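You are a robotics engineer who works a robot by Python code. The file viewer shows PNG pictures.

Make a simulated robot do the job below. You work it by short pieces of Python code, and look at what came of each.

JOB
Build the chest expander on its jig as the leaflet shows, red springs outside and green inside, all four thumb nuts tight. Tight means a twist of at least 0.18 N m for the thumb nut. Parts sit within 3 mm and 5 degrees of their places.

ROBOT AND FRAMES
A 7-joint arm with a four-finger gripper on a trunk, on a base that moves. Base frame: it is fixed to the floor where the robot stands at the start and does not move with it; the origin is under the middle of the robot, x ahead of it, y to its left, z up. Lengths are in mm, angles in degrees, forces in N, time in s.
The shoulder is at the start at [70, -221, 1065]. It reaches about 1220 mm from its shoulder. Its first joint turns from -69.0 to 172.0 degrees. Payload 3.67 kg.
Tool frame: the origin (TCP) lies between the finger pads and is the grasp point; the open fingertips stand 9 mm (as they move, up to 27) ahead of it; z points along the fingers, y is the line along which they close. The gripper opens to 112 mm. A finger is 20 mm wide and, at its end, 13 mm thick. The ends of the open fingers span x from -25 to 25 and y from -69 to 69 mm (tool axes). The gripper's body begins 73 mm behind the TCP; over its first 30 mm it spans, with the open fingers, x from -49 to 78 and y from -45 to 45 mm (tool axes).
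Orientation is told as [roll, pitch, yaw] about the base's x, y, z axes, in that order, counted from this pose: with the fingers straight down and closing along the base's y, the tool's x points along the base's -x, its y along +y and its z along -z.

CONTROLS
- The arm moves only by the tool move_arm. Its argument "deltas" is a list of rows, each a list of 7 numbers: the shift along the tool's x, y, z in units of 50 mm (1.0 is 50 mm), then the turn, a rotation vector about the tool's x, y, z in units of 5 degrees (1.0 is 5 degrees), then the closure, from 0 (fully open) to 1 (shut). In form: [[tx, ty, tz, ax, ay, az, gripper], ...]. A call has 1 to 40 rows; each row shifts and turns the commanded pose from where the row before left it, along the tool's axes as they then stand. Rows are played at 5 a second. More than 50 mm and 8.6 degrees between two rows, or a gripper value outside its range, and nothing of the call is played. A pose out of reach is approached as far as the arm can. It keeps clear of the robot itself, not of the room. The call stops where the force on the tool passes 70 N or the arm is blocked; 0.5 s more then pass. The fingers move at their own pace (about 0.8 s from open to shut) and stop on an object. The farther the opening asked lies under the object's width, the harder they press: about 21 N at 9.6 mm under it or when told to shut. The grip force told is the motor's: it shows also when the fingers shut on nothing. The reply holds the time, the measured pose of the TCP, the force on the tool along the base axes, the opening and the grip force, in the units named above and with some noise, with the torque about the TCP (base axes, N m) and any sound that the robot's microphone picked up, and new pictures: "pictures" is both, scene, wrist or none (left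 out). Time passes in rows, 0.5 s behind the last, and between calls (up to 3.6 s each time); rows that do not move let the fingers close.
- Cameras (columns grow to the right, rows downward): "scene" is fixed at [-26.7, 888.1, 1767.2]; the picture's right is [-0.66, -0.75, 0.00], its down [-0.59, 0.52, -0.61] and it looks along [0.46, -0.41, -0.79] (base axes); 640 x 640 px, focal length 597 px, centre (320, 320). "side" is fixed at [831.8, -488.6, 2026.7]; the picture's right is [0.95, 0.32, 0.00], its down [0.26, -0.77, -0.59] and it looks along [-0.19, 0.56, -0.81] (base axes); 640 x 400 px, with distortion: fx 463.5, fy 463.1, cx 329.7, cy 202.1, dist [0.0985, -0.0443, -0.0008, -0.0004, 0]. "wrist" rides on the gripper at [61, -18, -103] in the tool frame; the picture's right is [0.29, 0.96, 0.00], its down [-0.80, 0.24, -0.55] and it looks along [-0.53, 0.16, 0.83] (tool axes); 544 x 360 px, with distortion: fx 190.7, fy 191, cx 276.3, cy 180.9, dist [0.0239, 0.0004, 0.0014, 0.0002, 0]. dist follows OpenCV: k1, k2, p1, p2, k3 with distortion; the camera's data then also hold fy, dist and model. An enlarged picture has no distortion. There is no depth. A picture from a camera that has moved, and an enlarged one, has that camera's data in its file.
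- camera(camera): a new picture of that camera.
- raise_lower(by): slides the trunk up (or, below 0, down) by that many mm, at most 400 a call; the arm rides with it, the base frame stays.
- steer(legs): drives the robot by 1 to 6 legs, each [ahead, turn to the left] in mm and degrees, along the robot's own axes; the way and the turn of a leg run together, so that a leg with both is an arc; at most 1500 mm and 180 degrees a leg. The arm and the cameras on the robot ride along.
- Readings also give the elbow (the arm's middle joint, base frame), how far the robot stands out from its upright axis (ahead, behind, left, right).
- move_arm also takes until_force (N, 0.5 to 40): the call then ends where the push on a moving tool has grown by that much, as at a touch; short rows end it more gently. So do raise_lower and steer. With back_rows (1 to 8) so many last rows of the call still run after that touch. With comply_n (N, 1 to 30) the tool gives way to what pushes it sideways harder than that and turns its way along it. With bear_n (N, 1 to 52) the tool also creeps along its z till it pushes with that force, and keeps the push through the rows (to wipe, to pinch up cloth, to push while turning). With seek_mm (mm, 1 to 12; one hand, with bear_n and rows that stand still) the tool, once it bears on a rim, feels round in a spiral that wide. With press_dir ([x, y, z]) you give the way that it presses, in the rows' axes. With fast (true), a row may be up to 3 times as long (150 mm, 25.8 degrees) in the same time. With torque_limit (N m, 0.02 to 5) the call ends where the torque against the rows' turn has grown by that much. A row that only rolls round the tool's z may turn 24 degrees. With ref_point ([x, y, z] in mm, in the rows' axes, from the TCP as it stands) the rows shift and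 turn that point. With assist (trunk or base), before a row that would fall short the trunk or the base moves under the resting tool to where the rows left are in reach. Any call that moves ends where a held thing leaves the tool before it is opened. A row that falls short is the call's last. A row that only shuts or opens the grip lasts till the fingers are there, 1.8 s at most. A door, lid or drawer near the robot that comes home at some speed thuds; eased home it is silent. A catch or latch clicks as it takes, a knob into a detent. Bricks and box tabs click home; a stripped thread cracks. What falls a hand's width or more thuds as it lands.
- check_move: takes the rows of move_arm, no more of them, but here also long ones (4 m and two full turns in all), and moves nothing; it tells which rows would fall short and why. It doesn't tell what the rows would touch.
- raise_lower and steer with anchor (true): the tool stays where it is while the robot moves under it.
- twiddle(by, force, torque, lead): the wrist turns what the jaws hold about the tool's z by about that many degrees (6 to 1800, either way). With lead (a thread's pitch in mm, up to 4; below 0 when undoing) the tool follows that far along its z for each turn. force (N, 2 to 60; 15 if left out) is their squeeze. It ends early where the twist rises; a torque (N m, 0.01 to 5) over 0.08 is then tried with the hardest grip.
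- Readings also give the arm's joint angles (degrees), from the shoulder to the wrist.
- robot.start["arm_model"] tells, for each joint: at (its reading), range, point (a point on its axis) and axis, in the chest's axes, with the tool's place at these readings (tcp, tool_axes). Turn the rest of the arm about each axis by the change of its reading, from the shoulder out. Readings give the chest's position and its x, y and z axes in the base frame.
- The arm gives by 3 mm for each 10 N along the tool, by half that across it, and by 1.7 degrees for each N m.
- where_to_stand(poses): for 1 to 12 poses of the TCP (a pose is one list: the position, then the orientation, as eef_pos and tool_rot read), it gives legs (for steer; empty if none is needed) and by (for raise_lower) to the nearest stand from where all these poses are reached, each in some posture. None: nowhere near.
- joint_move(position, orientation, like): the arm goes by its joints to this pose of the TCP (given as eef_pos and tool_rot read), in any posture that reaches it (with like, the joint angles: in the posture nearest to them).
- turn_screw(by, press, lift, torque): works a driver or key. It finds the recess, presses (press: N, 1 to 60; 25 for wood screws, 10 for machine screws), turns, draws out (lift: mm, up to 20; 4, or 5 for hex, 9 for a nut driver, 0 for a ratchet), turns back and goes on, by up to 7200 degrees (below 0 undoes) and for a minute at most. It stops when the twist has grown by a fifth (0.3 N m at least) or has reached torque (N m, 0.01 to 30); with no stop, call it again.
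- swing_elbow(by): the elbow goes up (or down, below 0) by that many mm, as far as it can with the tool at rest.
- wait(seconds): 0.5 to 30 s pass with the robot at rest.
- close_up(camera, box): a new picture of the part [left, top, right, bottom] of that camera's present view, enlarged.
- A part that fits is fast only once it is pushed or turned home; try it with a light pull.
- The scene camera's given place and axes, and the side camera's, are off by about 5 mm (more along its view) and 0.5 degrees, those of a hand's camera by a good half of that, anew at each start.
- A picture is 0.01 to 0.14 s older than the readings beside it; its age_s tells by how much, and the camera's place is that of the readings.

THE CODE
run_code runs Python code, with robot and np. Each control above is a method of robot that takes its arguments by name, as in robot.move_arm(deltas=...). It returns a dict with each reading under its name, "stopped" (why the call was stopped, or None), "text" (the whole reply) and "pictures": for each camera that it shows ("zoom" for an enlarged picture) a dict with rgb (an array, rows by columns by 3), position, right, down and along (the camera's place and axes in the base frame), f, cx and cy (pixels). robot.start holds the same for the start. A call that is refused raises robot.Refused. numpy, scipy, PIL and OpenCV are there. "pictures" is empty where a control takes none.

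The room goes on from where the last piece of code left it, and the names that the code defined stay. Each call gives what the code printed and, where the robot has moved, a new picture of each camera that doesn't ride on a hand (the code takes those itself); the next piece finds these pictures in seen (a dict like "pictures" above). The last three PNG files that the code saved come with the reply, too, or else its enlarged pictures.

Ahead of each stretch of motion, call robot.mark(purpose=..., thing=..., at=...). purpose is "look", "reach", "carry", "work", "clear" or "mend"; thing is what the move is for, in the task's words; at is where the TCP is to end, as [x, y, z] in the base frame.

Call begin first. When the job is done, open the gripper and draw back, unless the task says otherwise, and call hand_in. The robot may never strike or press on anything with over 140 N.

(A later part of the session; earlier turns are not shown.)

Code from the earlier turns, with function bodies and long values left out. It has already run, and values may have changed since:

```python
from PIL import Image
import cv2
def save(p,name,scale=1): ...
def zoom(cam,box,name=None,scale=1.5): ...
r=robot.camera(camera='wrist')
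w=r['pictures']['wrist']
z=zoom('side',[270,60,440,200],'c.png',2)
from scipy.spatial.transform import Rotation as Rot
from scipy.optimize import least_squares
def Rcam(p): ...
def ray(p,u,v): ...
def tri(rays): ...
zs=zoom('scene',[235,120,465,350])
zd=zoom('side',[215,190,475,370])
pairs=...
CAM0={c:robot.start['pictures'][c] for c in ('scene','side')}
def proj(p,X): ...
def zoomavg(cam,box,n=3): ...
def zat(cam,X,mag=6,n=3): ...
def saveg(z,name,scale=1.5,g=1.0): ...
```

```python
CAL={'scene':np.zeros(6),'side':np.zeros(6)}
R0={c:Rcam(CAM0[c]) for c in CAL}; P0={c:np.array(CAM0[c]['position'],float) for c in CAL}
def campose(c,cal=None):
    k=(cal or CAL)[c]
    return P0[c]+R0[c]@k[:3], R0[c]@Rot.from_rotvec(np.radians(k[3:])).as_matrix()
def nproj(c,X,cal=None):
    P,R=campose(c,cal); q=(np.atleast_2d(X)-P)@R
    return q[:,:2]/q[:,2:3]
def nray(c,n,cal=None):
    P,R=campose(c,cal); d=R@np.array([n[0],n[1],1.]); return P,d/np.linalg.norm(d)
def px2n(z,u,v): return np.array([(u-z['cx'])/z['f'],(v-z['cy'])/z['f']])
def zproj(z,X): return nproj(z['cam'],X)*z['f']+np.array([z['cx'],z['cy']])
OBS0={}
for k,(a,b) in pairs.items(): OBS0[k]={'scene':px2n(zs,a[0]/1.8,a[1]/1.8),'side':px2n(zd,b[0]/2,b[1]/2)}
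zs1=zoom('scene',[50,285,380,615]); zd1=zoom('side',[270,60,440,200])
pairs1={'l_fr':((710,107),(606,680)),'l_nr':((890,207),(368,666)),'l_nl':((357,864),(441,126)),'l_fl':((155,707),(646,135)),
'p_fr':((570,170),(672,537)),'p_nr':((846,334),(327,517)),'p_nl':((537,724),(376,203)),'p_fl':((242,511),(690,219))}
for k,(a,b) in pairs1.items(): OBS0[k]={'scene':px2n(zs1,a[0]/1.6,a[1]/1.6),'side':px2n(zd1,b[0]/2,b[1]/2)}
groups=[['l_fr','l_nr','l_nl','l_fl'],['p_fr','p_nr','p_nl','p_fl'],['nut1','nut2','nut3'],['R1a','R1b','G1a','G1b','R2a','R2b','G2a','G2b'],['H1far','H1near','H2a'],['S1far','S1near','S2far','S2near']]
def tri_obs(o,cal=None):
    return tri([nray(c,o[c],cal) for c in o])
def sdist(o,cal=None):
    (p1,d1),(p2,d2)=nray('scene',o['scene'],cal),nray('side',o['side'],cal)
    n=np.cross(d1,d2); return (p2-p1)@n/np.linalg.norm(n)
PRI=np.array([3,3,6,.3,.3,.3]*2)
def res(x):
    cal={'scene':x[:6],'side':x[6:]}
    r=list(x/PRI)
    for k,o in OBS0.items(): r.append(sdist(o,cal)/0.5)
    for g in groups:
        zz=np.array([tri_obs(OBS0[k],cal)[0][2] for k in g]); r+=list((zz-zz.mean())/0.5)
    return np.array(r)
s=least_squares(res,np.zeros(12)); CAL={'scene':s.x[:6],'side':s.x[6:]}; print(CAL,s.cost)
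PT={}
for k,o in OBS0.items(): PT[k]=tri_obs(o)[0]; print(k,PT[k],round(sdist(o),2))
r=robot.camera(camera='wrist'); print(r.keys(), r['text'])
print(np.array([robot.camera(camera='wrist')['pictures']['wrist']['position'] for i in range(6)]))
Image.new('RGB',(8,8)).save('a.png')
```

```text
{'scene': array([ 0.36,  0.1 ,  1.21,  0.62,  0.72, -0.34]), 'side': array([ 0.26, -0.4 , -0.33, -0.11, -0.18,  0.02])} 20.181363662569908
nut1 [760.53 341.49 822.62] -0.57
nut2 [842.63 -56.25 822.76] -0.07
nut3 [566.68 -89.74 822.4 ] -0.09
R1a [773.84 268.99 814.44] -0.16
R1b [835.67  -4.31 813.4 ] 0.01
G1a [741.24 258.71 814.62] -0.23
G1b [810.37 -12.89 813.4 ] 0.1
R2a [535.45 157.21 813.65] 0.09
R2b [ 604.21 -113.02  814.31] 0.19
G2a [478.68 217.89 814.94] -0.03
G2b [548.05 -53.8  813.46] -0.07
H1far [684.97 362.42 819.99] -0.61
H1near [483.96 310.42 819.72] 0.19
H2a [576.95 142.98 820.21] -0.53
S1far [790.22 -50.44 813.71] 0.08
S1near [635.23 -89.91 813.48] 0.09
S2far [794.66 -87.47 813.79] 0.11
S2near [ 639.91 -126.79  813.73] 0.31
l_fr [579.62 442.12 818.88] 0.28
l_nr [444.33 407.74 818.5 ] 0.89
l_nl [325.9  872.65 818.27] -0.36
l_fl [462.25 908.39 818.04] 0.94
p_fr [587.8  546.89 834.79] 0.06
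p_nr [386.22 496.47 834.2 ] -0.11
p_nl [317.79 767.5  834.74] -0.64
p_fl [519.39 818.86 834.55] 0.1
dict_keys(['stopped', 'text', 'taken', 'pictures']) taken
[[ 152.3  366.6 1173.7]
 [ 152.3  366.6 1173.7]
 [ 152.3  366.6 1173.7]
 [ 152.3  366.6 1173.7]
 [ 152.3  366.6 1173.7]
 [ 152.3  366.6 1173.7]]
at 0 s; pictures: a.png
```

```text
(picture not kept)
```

```python
from scipy import ndimage as ndi
def ortho(z,C,half,res=0.1,yaw=0,halfy=None):
    hy=halfy or half
    xs=np.arange(-half,half+1e-6,res); ys=np.arange(-hy,hy+1e-6,res)
    gx,gy=np.meshgrid(xs,-ys)
    c,s=np.cos(np.radians(yaw)),np.sin(np.radians(yaw))
    X=np.stack([C[0]+c*gx-s*gy,C[1]+s*gx+c*gy,np.full_like(gx,C[2])],-1).reshape(-1,3)
    uv=zproj(z,X).reshape(gx.shape+(2,)).astype(np.float32)-0.5
    return cv2.remap(np.asarray(z['rgb'],np.float32),uv[...,0],uv[...,1],cv2.INTER_CUBIC)
def zat(cam,X,mag=6,n=3):
    nn=nproj(cam,X)[0]
    Xn=P0[cam]+R0[cam]@np.array([nn[0],nn[1],1])*1000
    u,v=proj(CAM0[cam],Xn)[0]
    W,H=(640,640) if cam=='scene' else (640,400)
    w,h=W/mag,H/mag
    l=min(max(u-w/2,0),W-w);t=min(max(v-h/2,0),H-h)
    return zoomavg(cam,[l,t,l+w,t+h],n)
def fitcirc(z,C,radii,search=2.0,res=0.1,arc=None,tol=0.6):
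    half=max(radii)+search+3
    im=ortho(z,C,half,res); g=np.sqrt(np.clip(im,0,None)/255)
    gx=ndi.gaussian_filter(g,(2,2,0),order=(0,1,0)); gy=ndi.gaussian_filter(g,(2,2,0),order=(1,0,0))
    c0=half/res
    th=np.radians(np.arange(0,360,6.0)) if arc is None else np.radians(np.linspace(arc[0],arc[1],50))
    cs,sn=np.cos(th),-np.sin(th)
    def rg(x,y,cs,sn):
        o=0
        for ch in range(3):
            a=ndi.map_coordinates(gx[...,ch],[y,x],order=1)*cs+ndi.map_coordinates(gy[...,ch],[y,x],order=1)*sn
            o=o+a*a
        return np.sqrt(o)
    off=np.arange(-search,search+1e-6,0.2)/res
    ox,oy=np.meshgrid(off,off); sc=0
    for r in radii:
        sc=sc+np.sqrt(rg(c0+ox[...,None]+r/res*cs,c0+oy[...,None]+r/res*sn,cs,sn)).mean(-1)
    i=np.unravel_index(np.argmax(sc),sc.shape); cx,cy=c0+ox[i],c0+oy[i]
    rr=np.array(radii,float)/res
    for it in range(2):
        pts=[]
        for j,r in enumerate(rr):
            d=r+np.arange(-tol,tol+1e-6,0.025)/res
            v=rg(cx+d[:,None]*cs,cy+d[:,None]*sn,cs,sn)
            k=v.argmax(0); w=v.max(0); w=np.minimum(w/np.median(w),1)*((k>0)&(k<len(d)-1))
            pts+= [(cx+d[k[a]]*cs[a],cy+d[k[a]]*sn[a],j,w[a]) for a in range(len(th))]
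        pts=np.array(pts)
        f=lambda p:(np.hypot(pts[:,0]-p[0],pts[:,1]-p[1])-p[2:][pts[:,2].astype(int)])*pts[:,3]
        s=least_squares(f,np.r_[cx,cy,rr],loss='soft_l1',f_scale=0.7); cx,cy=s.x[:2]; rr=s.x[2:]
    X=np.array([C[0]+(cx-c0)*res,C[1]-(cy-c0)*res,C[2]])
    vis=(g*255).clip(0,255).astype(np.uint8).copy()
    for r in rr:
        for a in range(0,len(th),3): cv2.circle(vis,(int(round(cx+r*cs[a])),int(round(cy+r*sn[a]))),1,(255,0,255),-1)
    cv2.circle(vis,(int(round(cx)),int(round(cy))),1,(255,0,0),-1)
    return dict(X=X,n=nproj(z['cam'],X)[0],r=rr*res,rms=np.sqrt(np.mean(s.fun**2))*res,vis=vis)
def sheet(ims,name,cols=8,size=160,labels=None):
    rows=(len(ims)+cols-1)//cols; S=np.zeros((rows*size,cols*size,3),np.uint8)
    for i,im in enumerate(ims):
        t=cv2.resize(np.clip(im,0,255).astype(np.uint8),(size,size),interpolation=cv2.INTER_AREA)
        if labels: cv2.putText(t,labels[i],(2,12),cv2.FONT_HERSHEY_SIMPLEX,0.4,(255,255,0),1)
        S[i//cols*size:(i//cols+1)*size,i%cols*size:(i%cols+1)*size]=t
    Image.fromarray(S).save(name)
RAD={}
for k in PT:
    if k.startswith('nut'): RAD[k]=[4.0]
    elif k[0] in 'RG': RAD[k]=[4.5,7.3]
    elif k[0]=='H': RAD[k]=[4.9]
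    elif k[0]=='S': RAD[k]=[3.8]
    elif k[0]=='p': RAD[k]=[2.4]
PT['H2b']=PT['H2a']+210*np.array([np.cos(np.radians(-62)),np.sin(np.radians(-62)),0]); 
o,d=nray('side',px2n(zd,577/2,583/2)); PT['H2b']=o+d*(820-o[2])/d[2]; RAD['H2b']=[4.9]
ZZ={}
for k in RAD:
    for c in ('scene','side'): ZZ[k,c]=zat(c,PT[k],8,2)
ims=[];lab=[];FIT={}
for k in RAD:
    for c in ('scene','side'):
        f=fitcirc(ZZ[k,c],PT[k],RAD[k]); FIT[k,c]=f; ims.append(f['vis']); lab.append(k+c[:2])
        print(k,c,f['X']-PT[k],f['r'],round(f['rms'],2))
sheet(ims,'a.png',labels=lab)
```

```text
nut1 scene [0.05 0.07 0.  ] [4.05] 0.07
nut1 side [0.1  0.15 0.  ] [3.85] 0.08
nut2 scene [-0.06 -0.03  0.  ] [4.08] 0.12
nut2 side [ 0.46 -0.11  0.  ] [3.98] 0.03
nut3 scene [ 0.04 -0.27  0.  ] [4.07] 0.13
nut3 side [0.36 0.4  0.  ] [3.95] 0.04
R1a scene [-0.75  0.33  0.  ] [4.59 6.96] 0.2
R1a side [ 0.44 -0.9   0.  ] [4.28 7.18] 0.2
R1b scene [-0.26 -0.04  0.  ] [4.49 7.05] 0.16
R1b side [ 0.01 -0.04  0.  ] [4.29 7.24] 0.2
G1a scene [-0.54  0.09  0.  ] [4.08 7.4 ] 0.15
G1a side [ 0.55 -0.58  0.  ] [4.73 6.8 ] 0.11
G1b scene [-0.39  0.07  0.  ] [4.54 7.04] 0.17
G1b side [ 0.14 -0.13  0.  ] [4.25 7.23] 0.19
R2a scene [-0.14 -0.01  0.  ] [4.03 7.44] 0.18
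R2a side [0.03 0.83 0.  ] [4.67 6.88] 0.05
R2b scene [-1.   0.2  0. ] [4.5  7.01] 0.16
R2b side [ 0.03 -0.47  0.  ] [4.74 6.83] 0.1
G2a scene [-0.21 -0.02  0.  ] [4.04 7.42] 0.21
G2a side [ 0.89 -0.98  0.  ] [4.6  6.93] 0.07
G2b scene [-0.28 -0.1   0.  ] [4.59 7.  ] 0.18
G2b side [0.35 0.29 0.  ] [4.3  7.26] 0.2
H1far scene [-0.23  0.08  0.  ] [4.67] 0.11
H1far side [ 0.56 -0.97  0.  ] [4.6] 0.1
H1near scene [-0.27  0.17  0.  ] [4.66] 0.06
H1near side [ 0.56 -0.39  0.  ] [4.53] 0.12
H2a scene [-0.34 -0.27  0.  ] [4.62] 0.08
H2a side [ 0.9 -1.3  0. ] [4.63] 0.09
S1far scene [-0.61  0.08  0.  ] [3.5] 0.16
S1far side [ 0.19 -0.3   0.  ] [3.66] 0.05
S1near scene [-0.18 -0.14  0.  ] [3.59] 0.09
S1near side [ 0.45 -0.17  0.  ] [3.64] 0.09
S2far scene [-0.62  0.64  0.  ] [3.55] 0.12
S2far side [ 0.33 -0.1   0.  ] [3.67] 0.06
S2near scene [-0.64  0.41  0.  ] [3.52] 0.17
S2near side [0.23 0.12 0.  ] [3.68] 0.05
p_fr scene [0.54 0.44 0.  ] [2.48] 0.08
p_fr side [-0.    1.14  0.  ] [2.48] 0.12
p_nr scene [ 0.67 -0.65  0.  ] [2.57] 0.12
p_nr side [-0.04  0.79  0.  ] [2.54] 0.14
p_nl scene [-0.21 -0.71  0.  ] [2.52] 0.14
p_nl side [-0.18  1.07  0.  ] [2.37] 0.15
p_fl scene [0.53 0.28 0.  ] [2.57] 0.11
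p_fl side [-0.35  1.1   0.  ] [2.36] 0.09
H2b scene [-0.48  1.25  0.  ] [4.96] 0.21
H2b side [0.27 0.17 0.  ] [4.8] 0.08
at 0 s; pictures: a.png
```

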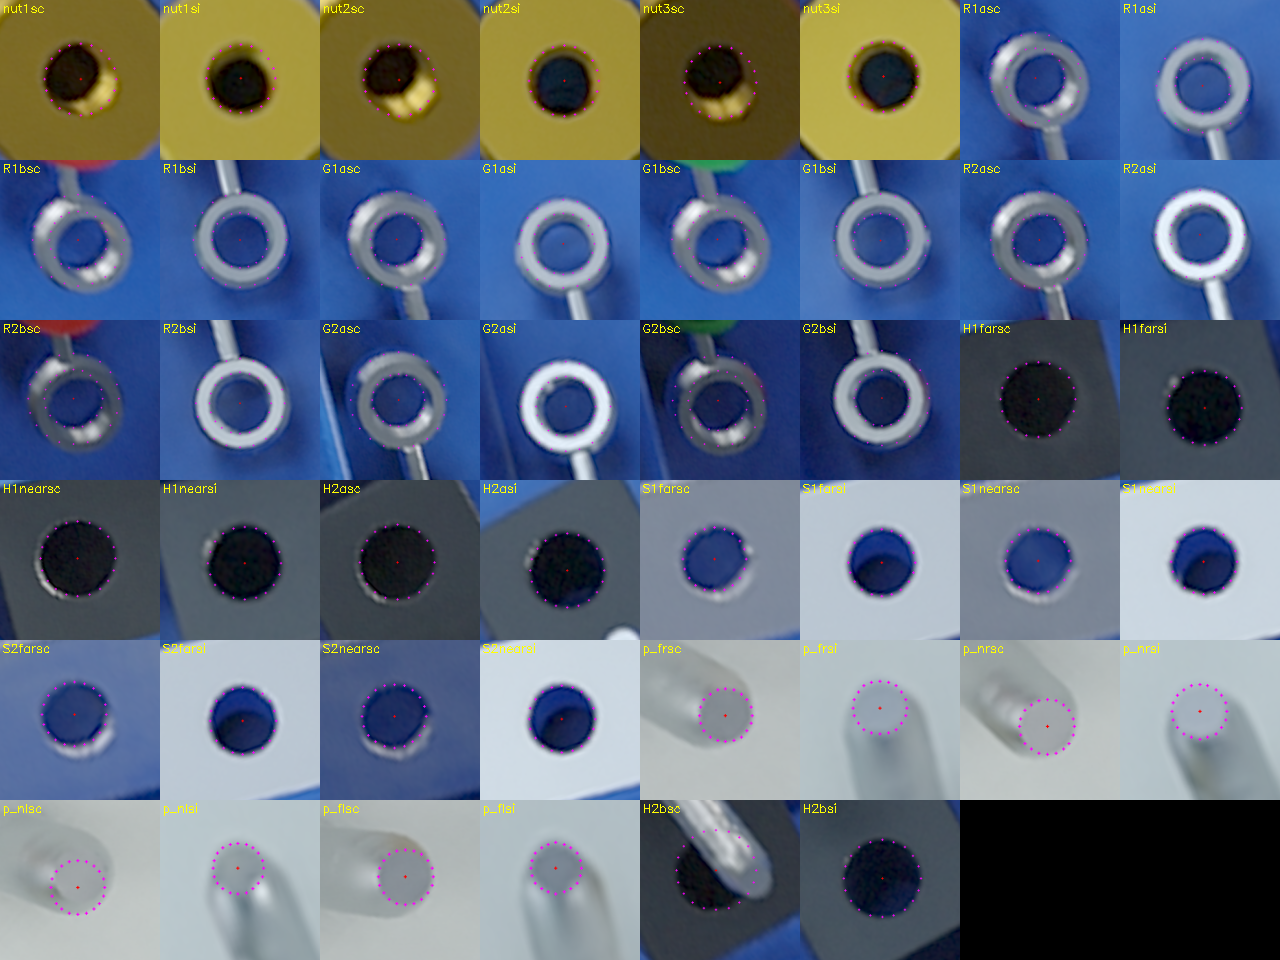

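```python
def fitring(z,C,ri=4.6,ro=7.0,thick=2.4,search=2.0,res=0.1,tol=0.5,use=(0,1)):
    # ring of some thickness, C at its mid plane; silhouette is point symmetric
    half=ro+search+4
    im=ortho(z,C,half,res); g=np.sqrt(np.clip(im,0,None)/255)
    gx=ndi.gaussian_filter(g,(2,2,0),order=(0,1,0)); gy=ndi.gaussian_filter(g,(2,2,0),order=(1,0,0))
    P,_=campose(z['cam']); v=(P-C); sh=v[:2]/v[2]*thick/2
    th=np.radians(np.arange(0,360,5.0)); cs,sn=np.cos(th),-np.sin(th)
    e=np.abs(sh[0]*np.cos(th)+sh[1]*np.sin(th)); L2=sh@sh
    prof=[-e+np.sqrt(ri**2-L2+e*e), e+np.sqrt(ro**2-L2+e*e)]
    prof=[prof[j] for j in use]
    c0=half/res
    def rg(x,y):
        o=0
        for ch in range(3):
            a=ndi.map_coordinates(gx[...,ch],[y,x],order=1)*cs+ndi.map_coordinates(gy[...,ch],[y,x],order=1)*sn
            o=o+a*a
        return np.sqrt(o)
    off=np.arange(-search,search+1e-6,0.2)/res
    ox,oy=np.meshgrid(off,off); sc=0
    for p in prof: sc=sc+np.sqrt(rg(c0+ox[...,None]+p/res*cs,c0+oy[...,None]+p/res*sn)).mean(-1)
    i=np.unravel_index(np.argmax(sc),sc.shape); cx,cy=c0+ox[i],c0+oy[i]
    off=np.arange(-0.3,0.301,0.03)/res
    ox,oy=np.meshgrid(off,off); sc=0
    for p in prof: sc=sc+np.sqrt(rg(cx+ox[...,None]+p/res*cs,cy+oy[...,None]+p/res*sn)).mean(-1)
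    i=np.unravel_index(np.argmax(sc),sc.shape); cx,cy=cx+ox[i],cy+oy[i]
    X=np.array([C[0]+(cx-c0)*res,C[1]-(cy-c0)*res,C[2]])
    vis=(g*255).clip(0,255).astype(np.uint8).copy()
    for p in prof:
        for a in range(0,len(th),3): cv2.circle(vis,(int(round(cx+p[a]/res*cs[a])),int(round(cy+p[a]/res*sn[a]))),2,(255,0,255),-1)
    return dict(X=X,n=nproj(z['cam'],X)[0],score=sc[i],vis=vis)
def unit(v): return v/np.linalg.norm(v)
for h,(a,b) in {'H1':('H1near','H1far'),'H2':('H2b','H2a')}.items():
    m=(PT[a]+PT[b])/2; d=unit(PT[b]-PT[a])
    for i,s_ in enumerate([-80,-48,-16,16,48,80]):
        k=f'{h}t{i}'; PT[k]=m+d*s_+np.array([0,0,24 if i in(0,5) else 11]); RAD[k]=[2.1 if i in (0,5) else 1.9]
        for c in ('scene','side'): ZZ[k,c]=zat(c,PT[k],8,2)
ims=[];lab=[]
for k in RAD:
    for c in ('scene','side'):
        if k[0] in 'RG': f=fitring(ZZ[k,c],PT[k])
        elif 't' in k and k[0]=='H': f=fitcirc(ZZ[k,c],PT[k],RAD[k],search=3,tol=0.4)
        else: continue
        FIT[k,c]=f; ims.append(f['vis']); lab.append(k+c[:2])
sheet(ims,'a.png',labels=lab)
OBS={k:{c:FIT[k,c]['n'] for c in ('scene','side')} for k in RAD}
for k,o in OBS.items(): print(k,tri_obs(o)[0],round(sdist(o),2))
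```

```text
nut1 [760.6  341.59 822.65] 0.08
nut2 [842.94 -56.41 822.56] 0.38
nut3 [566.83 -89.59 822.65] 0.62
R1a [774.39 268.13 813.91] 0.14
R1b [835.93  -4.82 813.93] 0.11
G1a [741.84 257.94 813.82] -0.22
G1b [810.49 -13.27 813.92] 0.22
R2a [535.55 157.16 813.78] 0.72
R2b [ 604.35 -113.98  814.1 ] 0.6
G2a [479.6  216.93 813.82] 0.15
G2b [548.26 -54.25 814.07] 0.64
H1far [685.41 362.04 819.14] 0.05
H1near [484.19 310.31 819.11] 0.39
H2a [577.45 142.05 819.23] 0.48
S1far [790.21 -50.71 813.26] 0.45
S1near [635.43 -90.15 813.25] 0.52
S2far [794.81 -87.46 813.1 ] 0.39
S2near [ 639.83 -126.7   813.3 ] 0.58
p_fr [587.93 547.54 835.38] -0.04
p_nr [386.51 496.31 835.27] 0.19
p_nl [317.67 767.17 835.69] 1.0
p_fl [519.33 819.15 835.38] -0.21
H2b [678.76 -39.1  819.19] 0.05
H1t0 [507.27 316.36 841.62] 0.26
H1t1 [538.33 324.2  828.28] 0.24
H1t2 [569.28 332.19 828.32] 0.19
H1t3 [600.24 340.13 828.37] 0.15
H1t4 [631.23 348.1  828.34] 0.12
H1t5 [662.18 356.12 841.49] 0.13
H2t0 [666.97 -18.46 841.59] 0.44
H2t1 [651.4    9.46 828.5 ] 0.43
H2t2 [635.87  37.28 828.49] 0.37
H2t3 [620.24  65.27 828.48] 0.46
H2t4 [604.69  93.14 828.46] 0.37
H2t5 [589.07 121.13 841.56] 0.38
at 0 s; pictures: a.png
```

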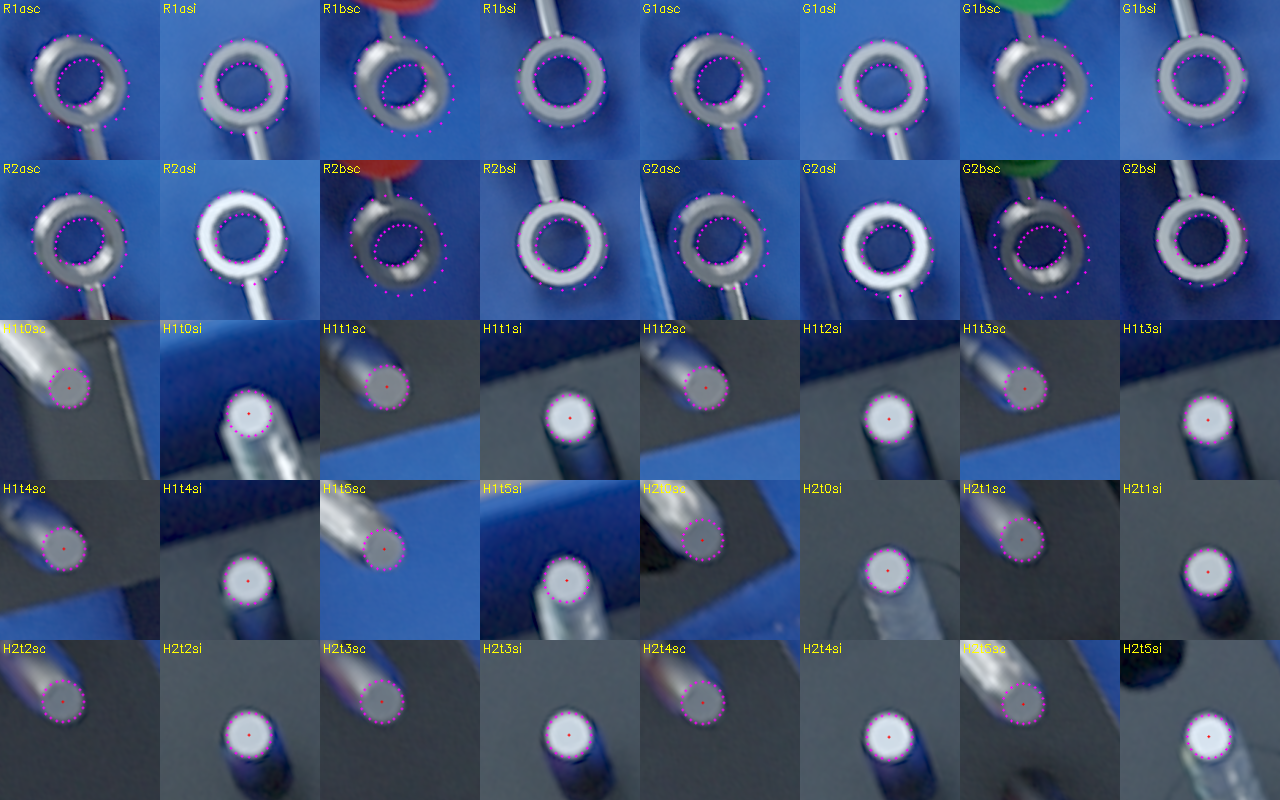

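```python
RING=dict(ri=4.5,ro=7.1,thick=1.2)
for k in RAD:
    if k[0] in 'RG':
        for c in ('scene','side'): FIT[k,c]=fitring(ZZ[k,c],PT[k],**RING)
FIT['p_nl','scene']=fitcirc(ZZ['p_nl','scene'],PT['p_nl']+[0.4,0.3,0.6],[2.5],search=0.6,tol=0.3)
OBS={k:{c:FIT[k,c]['n'] for c in ('scene','side')} for k in RAD}
groups=[['p_fr','p_nr','p_nl','p_fl'],['nut1','nut2','nut3'],['R1a','R1b','G1a','G1b','R2a','R2b','G2a','G2b'],['H1far','H1near','H2a'],['S1far','S1near','S2far','S2near'],
 ['H1t0','H1t5','H2t0','H2t5'],[f'H{h}t{i}' for h in (1,2) for i in (1,2,3,4)]]
def res_static(cal):
    r=[]
    for k,o in OBS.items():
        if k!='H2b': r.append(sdist(o,cal)/0.1)
    for g in groups:
        zz=np.array([tri_obs(OBS[k],cal)[0][2] for k in g]); r+=list((zz-zz.mean())/0.1)
    return r
def res(x):
    cal={'scene':x[:6],'side':x[6:]}
    return np.array(list(x/PRI)+res_static(cal))
s=least_squares(res,np.r_[CAL['scene'],CAL['side']]); CAL={'scene':s.x[:6],'side':s.x[6:]}; print(CAL,s.cost)
def upd():
    global YAW,E1,E2,TR
    for k,o in OBS.items(): PT[k]=tri_obs(o)[0]
    d=PT['p_fl']+PT['p_nl']-PT['p_fr']-PT['p_nr']; YAW=np.degrees(np.arctan2(-d[0],d[1]))
    TR=Rot.from_euler('z',YAW,degrees=True).as_matrix(); E1,E2=TR[:,0],TR[:,1]
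upd(); print(YAW)
T=lambda X: np.asarray(X)@TR
W=lambda a,b=None,c=None: TR@(np.array([a,b,c],float) if b is not None else np.asarray(a,float))
for k,o in OBS.items(): print(k,PT[k],T(PT[k]),round(sdist(o),2))
def mosaic(cam,t0,t1,zp,res=0.4,tile=140,mag=5,n=1,grid=20,g=0.6):
    nx=int(np.ceil((t1[0]-t0[0])/tile)); ny=int(np.ceil((t1[1]-t0[1])/tile)); N=int(round(tile/res))
    M=np.zeros((ny*N,nx*N,3))
    for i in range(nx):
        for j in range(ny):
            C=W(t0[0]+tile*(i+.5),t1[1]-tile*(j+.5),zp)
            M[j*N:(j+1)*N,i*N:(i+1)*N]=ortho(zat(cam,C,mag,n),C,tile/2,res,YAW)[:N,:N]
    M=M[:int((t1[1]-t0[1])/res),:int((t1[0]-t0[0])/res)]
    M=((M.clip(0,255)/255)**g*255).astype(np.uint8).copy()
    if grid:
        for a in range(int(np.ceil(t0[0]/grid))*grid,int(t1[0]),grid):
            x=int(round((a-t0[0])/res)); cv2.putText(M,str(a),(x-12,10),0,0.38,(255,255,0),1)
            for b in range(int(np.ceil(t0[1]/grid))*grid,int(t1[1]),grid):
                y=int(round((t1[1]-b)/res)); cv2.drawMarker(M,(x,y),(255,255,0),cv2.MARKER_CROSS,4,1)
        for b in range(int(np.ceil(t0[1]/grid))*grid,int(t1[1]),grid):
            cv2.putText(M,str(b),(0,int(round((t1[1]-b)/res))+4),0,0.38,(255,255,0),1)
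    return M
Image.fromarray(mosaic('side',(470,-330),(880,230),819,0.45,mag=4)).save('a.png')
Image.fromarray(mosaic('scene',(470,-330),(880,230),819,0.45,mag=5)).save('b.png')
GZ0=zoomavg('scene',[415,265,525,375],3); GZ0b=zoomavg('side',[160,40,260,140],3); saveg(GZ0b,'c.png',1.6,0.8)
```

```text
{'scene': array([ 0.7 ,  0.57,  3.69,  0.7 ,  0.71, -0.28]), 'side': array([ 0.55, -1.  , -2.44, -0.18, -0.17,  0.08])} 18.615173035814177
14.1356807806364
nut1 [761.77 340.13 822.66] [821.77 143.79 822.66] 0.06
nut2 [843.93 -57.99 822.53] [ 804.21 -262.33  822.53] 0.09
nut3 [567.58 -90.79 822.47] [ 528.22 -226.65  822.47] -0.1
R1a [775.54 266.85 813.64] [817.23  69.37 813.64] -0.1
R1b [836.85  -6.32 813.61] [ 809.97 -210.5   813.61] -0.05
G1a [742.8  256.58 813.58] [782.97  67.41 813.58] -0.1
G1b [811.49 -14.73 813.55] [ 783.32 -212.47  813.55] -0.06
R2a [536.47 156.17 813.58] [558.37  20.42 813.58] 0.17
R2b [ 605.1  -114.99  813.72] [ 558.7  -259.28  813.72] 0.11
G2a [480.4  216.09 813.63] [518.62  92.22 813.63] 0.02
G2b [548.98 -55.22 813.67] [ 518.87 -187.62  813.67] 0.05
H1far [686.55 360.66 819.14] [753.84 182.07 819.14] -0.02
H1near [485.21 309.23 819.08] [546.03 181.37 819.08] 0.04
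H2a [578.37 140.89 819.15] [595.26  -4.62 819.15] 0.06
S1far [791.16 -52.22 813.2 ] [ 754.45 -243.86  813.2 ] 0.09
S1near [636.24 -91.46 813.1 ] [ 594.64 -244.07  813.1 ] -0.11
S2far [795.75 -88.99 813.02] [ 749.92 -280.64  813.02] -0.01
S2near [ 640.62 -128.04  813.13] [ 589.95 -280.61  813.13] -0.08
p_fr [589.16 546.18 835.37] [704.71 385.76 835.37] 0.02
p_nr [387.66 495.24 835.29] [496.87 385.57 835.29] -0.03
p_nl [319.33 766.63 835.41] [496.89 665.43 835.41] -0.07
p_fl [520.8  817.57 835.35] [704.69 665.63 835.35] 0.01
H2b [679.62 -40.43 819.07] [ 649.17 -205.19  819.07] -0.44
H1t0 [508.27 315.28 841.58] [569.88 181.6  841.58] 0.0
H1t1 [539.37 323.05 828.24] [601.93 181.55 828.24] 0.01
H1t2 [570.33 331.   828.29] [633.9  181.69 828.29] 0.0
H1t3 [601.31 338.89 828.35] [665.87 181.77 828.35] 0.01
H1t4 [632.32 346.82 828.32] [697.87 181.89 828.32] 0.01
H1t5 [663.28 354.8  841.47] [729.84 182.08 841.47] 0.09
H2t0 [667.82 -19.74 841.46] [ 642.78 -182.23  841.46] 0.01
H2t1 [652.26   8.2  828.39] [ 634.51 -151.35  828.39] -0.02
H2t2 [636.75  36.04 828.38] [ 626.27 -120.56  828.38] -0.07
H2t3 [621.12  64.06 828.37] [617.96 -89.57 828.37] 0.03
H2t4 [605.58  91.95 828.36] [609.7  -58.73 828.36] -0.04
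H2t5 [589.96 119.98 841.47] [601.4  -27.73 841.47] 0.01
at 0 s; pictures: a.png, b.png, c.png
```

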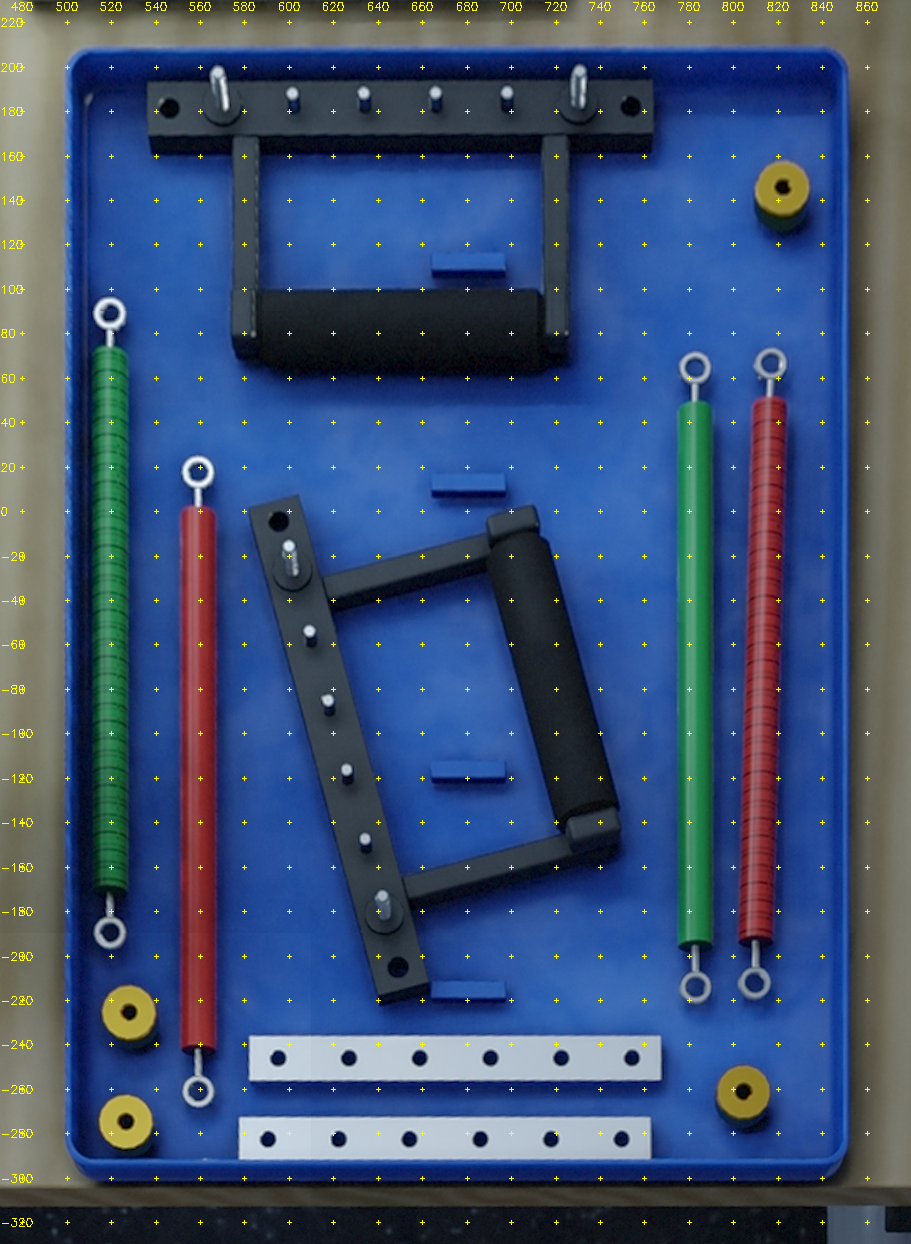

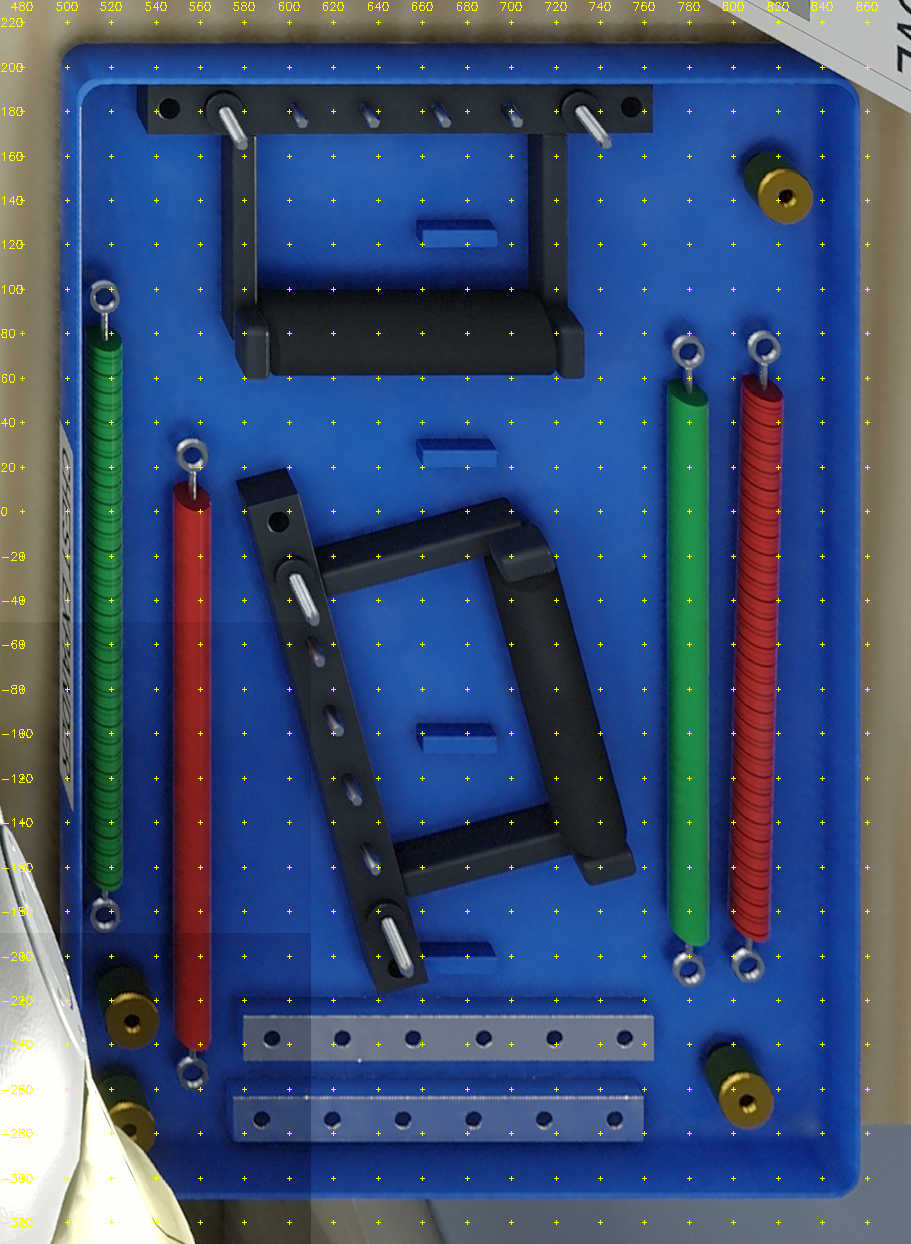

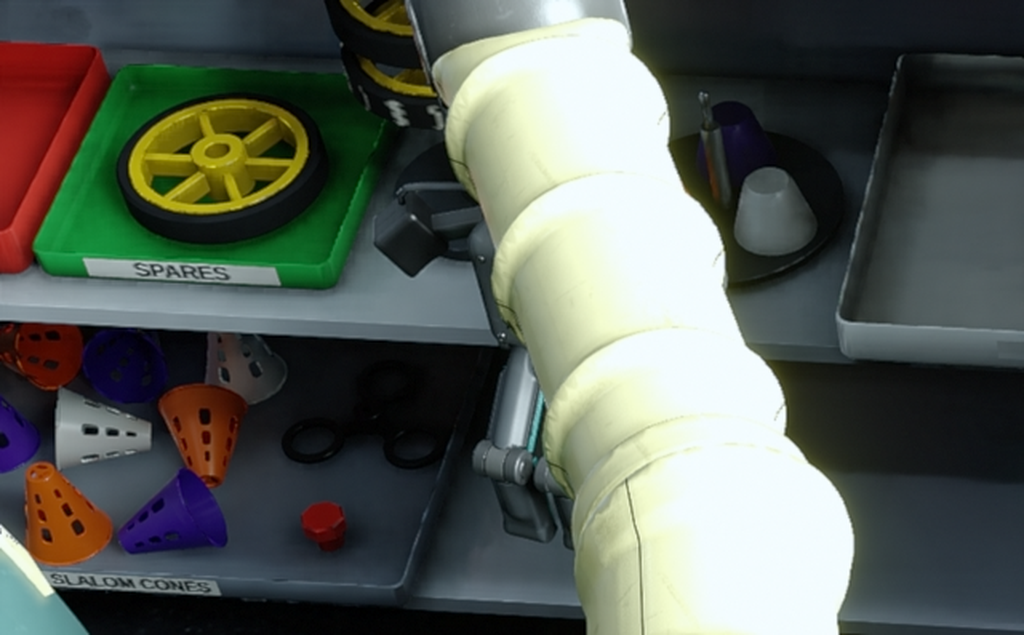

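```python
def pose(t,yaw): return [float(v) for v in W(t)]+[0.,0.,float(yaw+YAW)]
poses=[pose([650,81,840],0),pose([718,-78,840],-75),pose([601,766,860],0),pose([601,766,930],0),pose([814,-70,835],-90),pose([519,-50,835],-90),pose([649,525,860],-90),
 pose([670,-280,835],0),pose([822,144,835],0),pose([804,-262,835],0),pose([527,-276,835],0),pose([681,666,870],-90)]
print(robot.where_to_stand(poses=poses)['text'])
AM=robot.start['arm_model']
def fk(q):
    R=np.eye(3);t=np.zeros(3);pts=[]
    for i in range(7):
        p=np.array(AM['point'][i]);a=unit(np.array(AM['axis'][i]))
        pts.append(R@p+t)
        Ri=Rot.from_rotvec(a*np.radians(q[i]-AM['at'][i])).as_matrix()
        t=t+R@(p-Ri@p);R=R@Ri
    return R@np.array(AM['tcp'])+t,R@np.array(AM['tool_axes']).T,np.array(pts)
p=np.array(AM['point']); print(np.linalg.norm(p[3]-p[1]),np.linalg.norm(p[5]-p[3]))
for q in ([0]*7,[0,0,0,90,0,0,0],[0,45,0,90,0,0,0],[90,0,0,2,0,0,0]): 
    a,b,c=fk(q); print(q,a,c[[1,3,5]],b)
print(T(campose('scene')[0]),T(campose('side')[0]))
zA=zoomavg('scene',[0,150,300,450],1); zB=zoomavg('side',[340,30,470,200],1); save(zA,'a.png',1.5); save(zB,'b.png',2)
saveg(zoomavg('scene',[408,330,462,384],3),'c.png',1.4,0.55)
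```

```text
legs: [[0.0, -90.0], [-375.0, 0.0], [0.0, 105.0]]
by: 0.0
521.2129411286716 481.3505271628982
[0, 0, 0, 0, 0, 0, 0] [   69.99  -221.47 -1221.29] [[  69.9  -221.5     0.1 ]
 [  33.35 -221.48 -519.83]
 [  69.98 -221.48 -999.79]] [[-1.  0.  0.]
 [ 0.  1. -0.]
 [-0. -0. -1.]]
[0, 0, 0, 90, 0, 0, 0] [-668.11 -221.47 -556.47] [[  69.9  -221.5     0.1 ]
 [  33.35 -221.48 -519.83]
 [-446.61 -221.49 -556.45]] [[-0. -0. -1.]
 [ 0.  1. -0.]
 [ 1. -0. -0.]]
[0, 45, 0, 90, 0, 0, 0] [-668.12 -615.01 -393.49] [[  69.9  -221.5     0.1 ]
 [  33.34 -589.13 -367.56]
 [-446.62 -615.01 -393.46]] [[-0.   -0.   -1.  ]
 [ 0.71  0.71 -0.  ]
 [ 0.71 -0.71 -0.  ]]
[90, 0, 0, 2, 0, 0, 0] [1292.14 -221.47  -24.31] [[  69.9  -221.5     0.1 ]
 [ 589.83 -221.48  -36.45]
 [1070.78 -221.48  -16.6 ]] [[-0.03  0.    1.  ]
 [ 0.    1.   -0.  ]
 [-1.    0.   -0.03]]
[ 191.44  865.84 1763.93] [ 687.89 -677.53 2029.26]
at 0 s; pictures: scene, side, a.png, b.png, c.png
```

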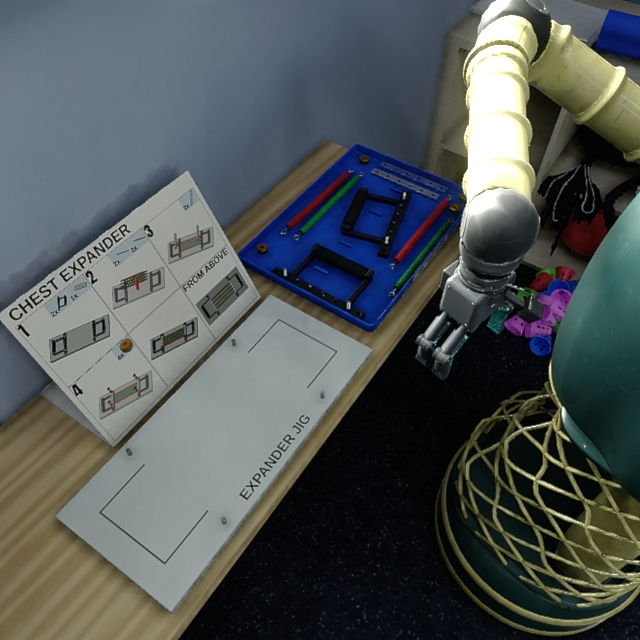

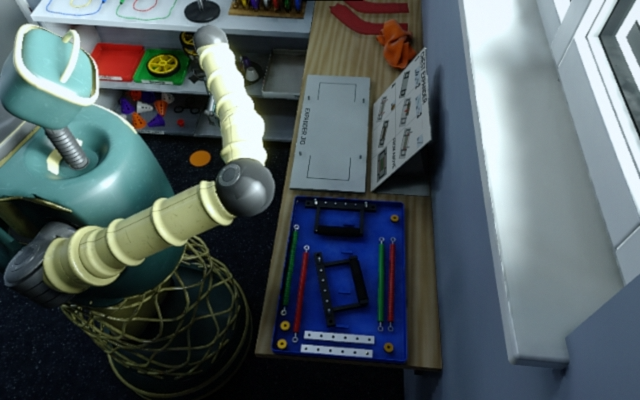

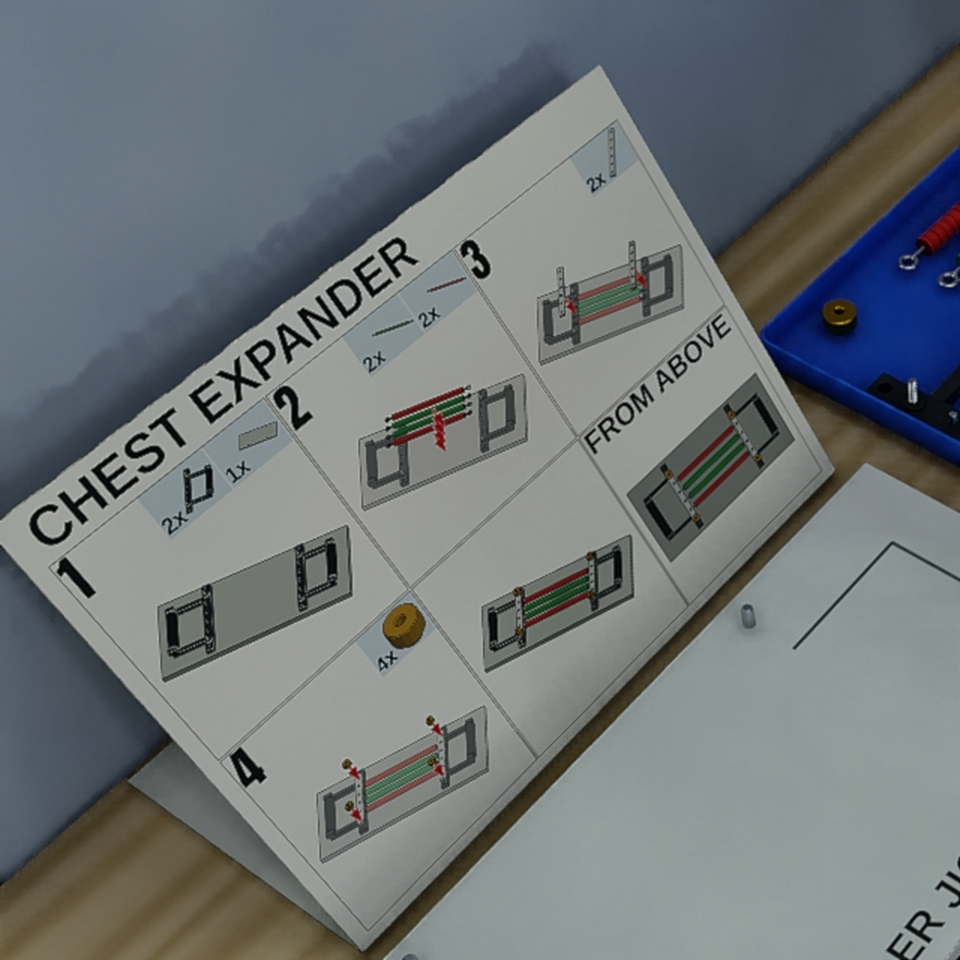

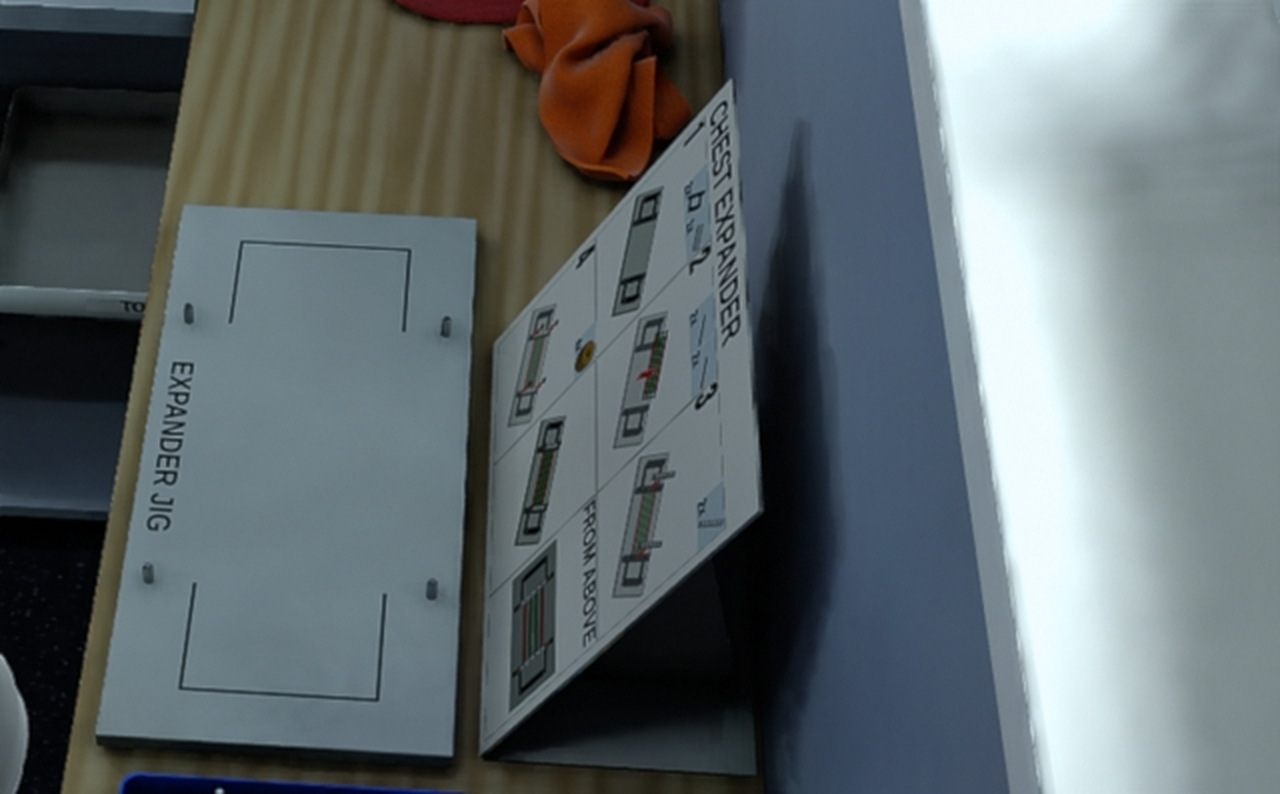

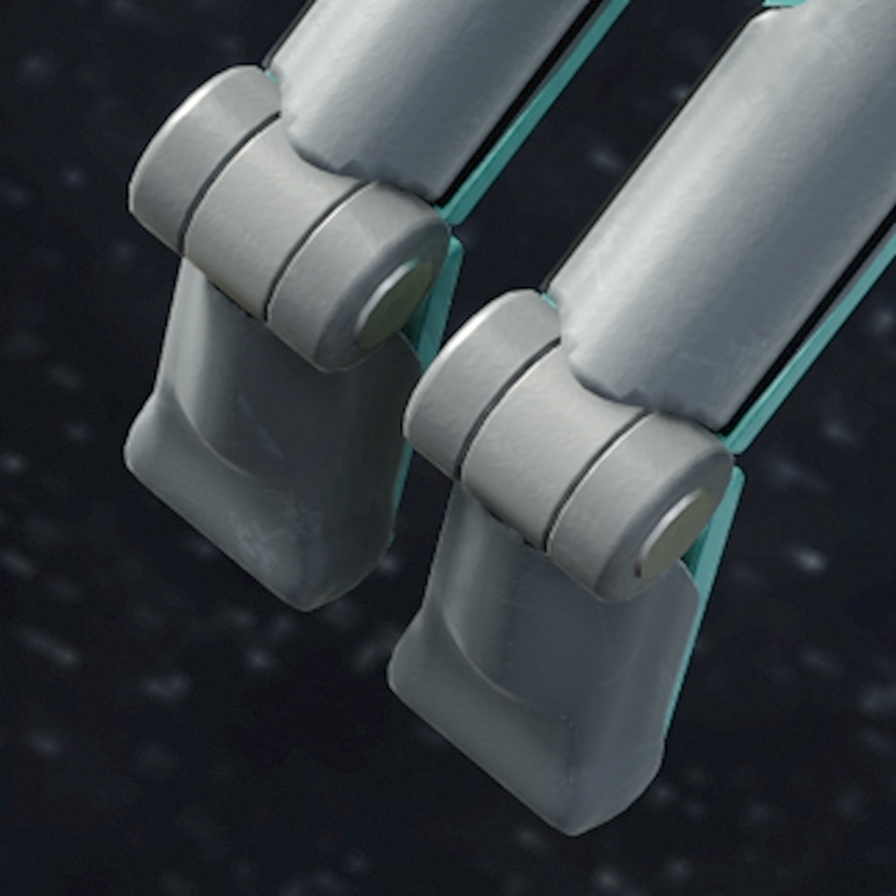

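```python
def tri2(z1,a,z2,b): return tri([nray(z1['cam'],px2n(z1,*a)),nray(z2['cam'],px2n(z2,*b))])
def onz(z,u,v,h):
    o,d=nray(z['cam'],px2n(z,u,v)); return o+d*(h-o[2])/d[2]
for a,b in [((599,66),(760,511)),((833,470),(481,753)),((362,949),(494,343)),((-2,520),(731,79))]:
    X,e=tri2(zA,np.array(a)/1.5,zB,np.array(b)/2); print('leaflet',T(X),e)
zf=zoomavg('side',[0,0,640,400],1); zg=zoomavg('scene',[0,0,640,640],1)
def bigortho(z,zp,name):
    M=ortho(z,W(200,200,zp),1100,2.0,YAW); M=((M.clip(0,255)/255)**0.6*255).astype(np.uint8).copy()
    for a in range(-800,1300,200):
        for b in range(-800,1300,200):
            x,y=int((a-200+1100)/2),int((1100-(b-200))/2); cv2.drawMarker(M,(x,y),(255,0,0),cv2.MARKER_CROSS,8,1); cv2.putText(M,f'{a},{b}',(x+2,y-2),0,0.35,(255,80,80),1)
    Image.fromarray(M).save(name)
bigortho(zf,0,'a.png'); bigortho(zg,0,'b.png')
```

```text
leaflet [ 894.78  251.1  1065.86] [np.float64(0.04823348966688671), np.float64(0.04823348966699016)]
leaflet [745.   252.43 808.02] [np.float64(0.4697941324118019), np.float64(0.4697941324117655)]
leaflet [744.42 669.89 808.  ] [np.float64(0.2800653708564034), np.float64(0.2800653708564986)]
leaflet [ 892.48  665.23 1069.73] [np.float64(0.13572446076221634), np.float64(0.13572446076216618)]
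at 0 s; pictures: a.png, b.png
```

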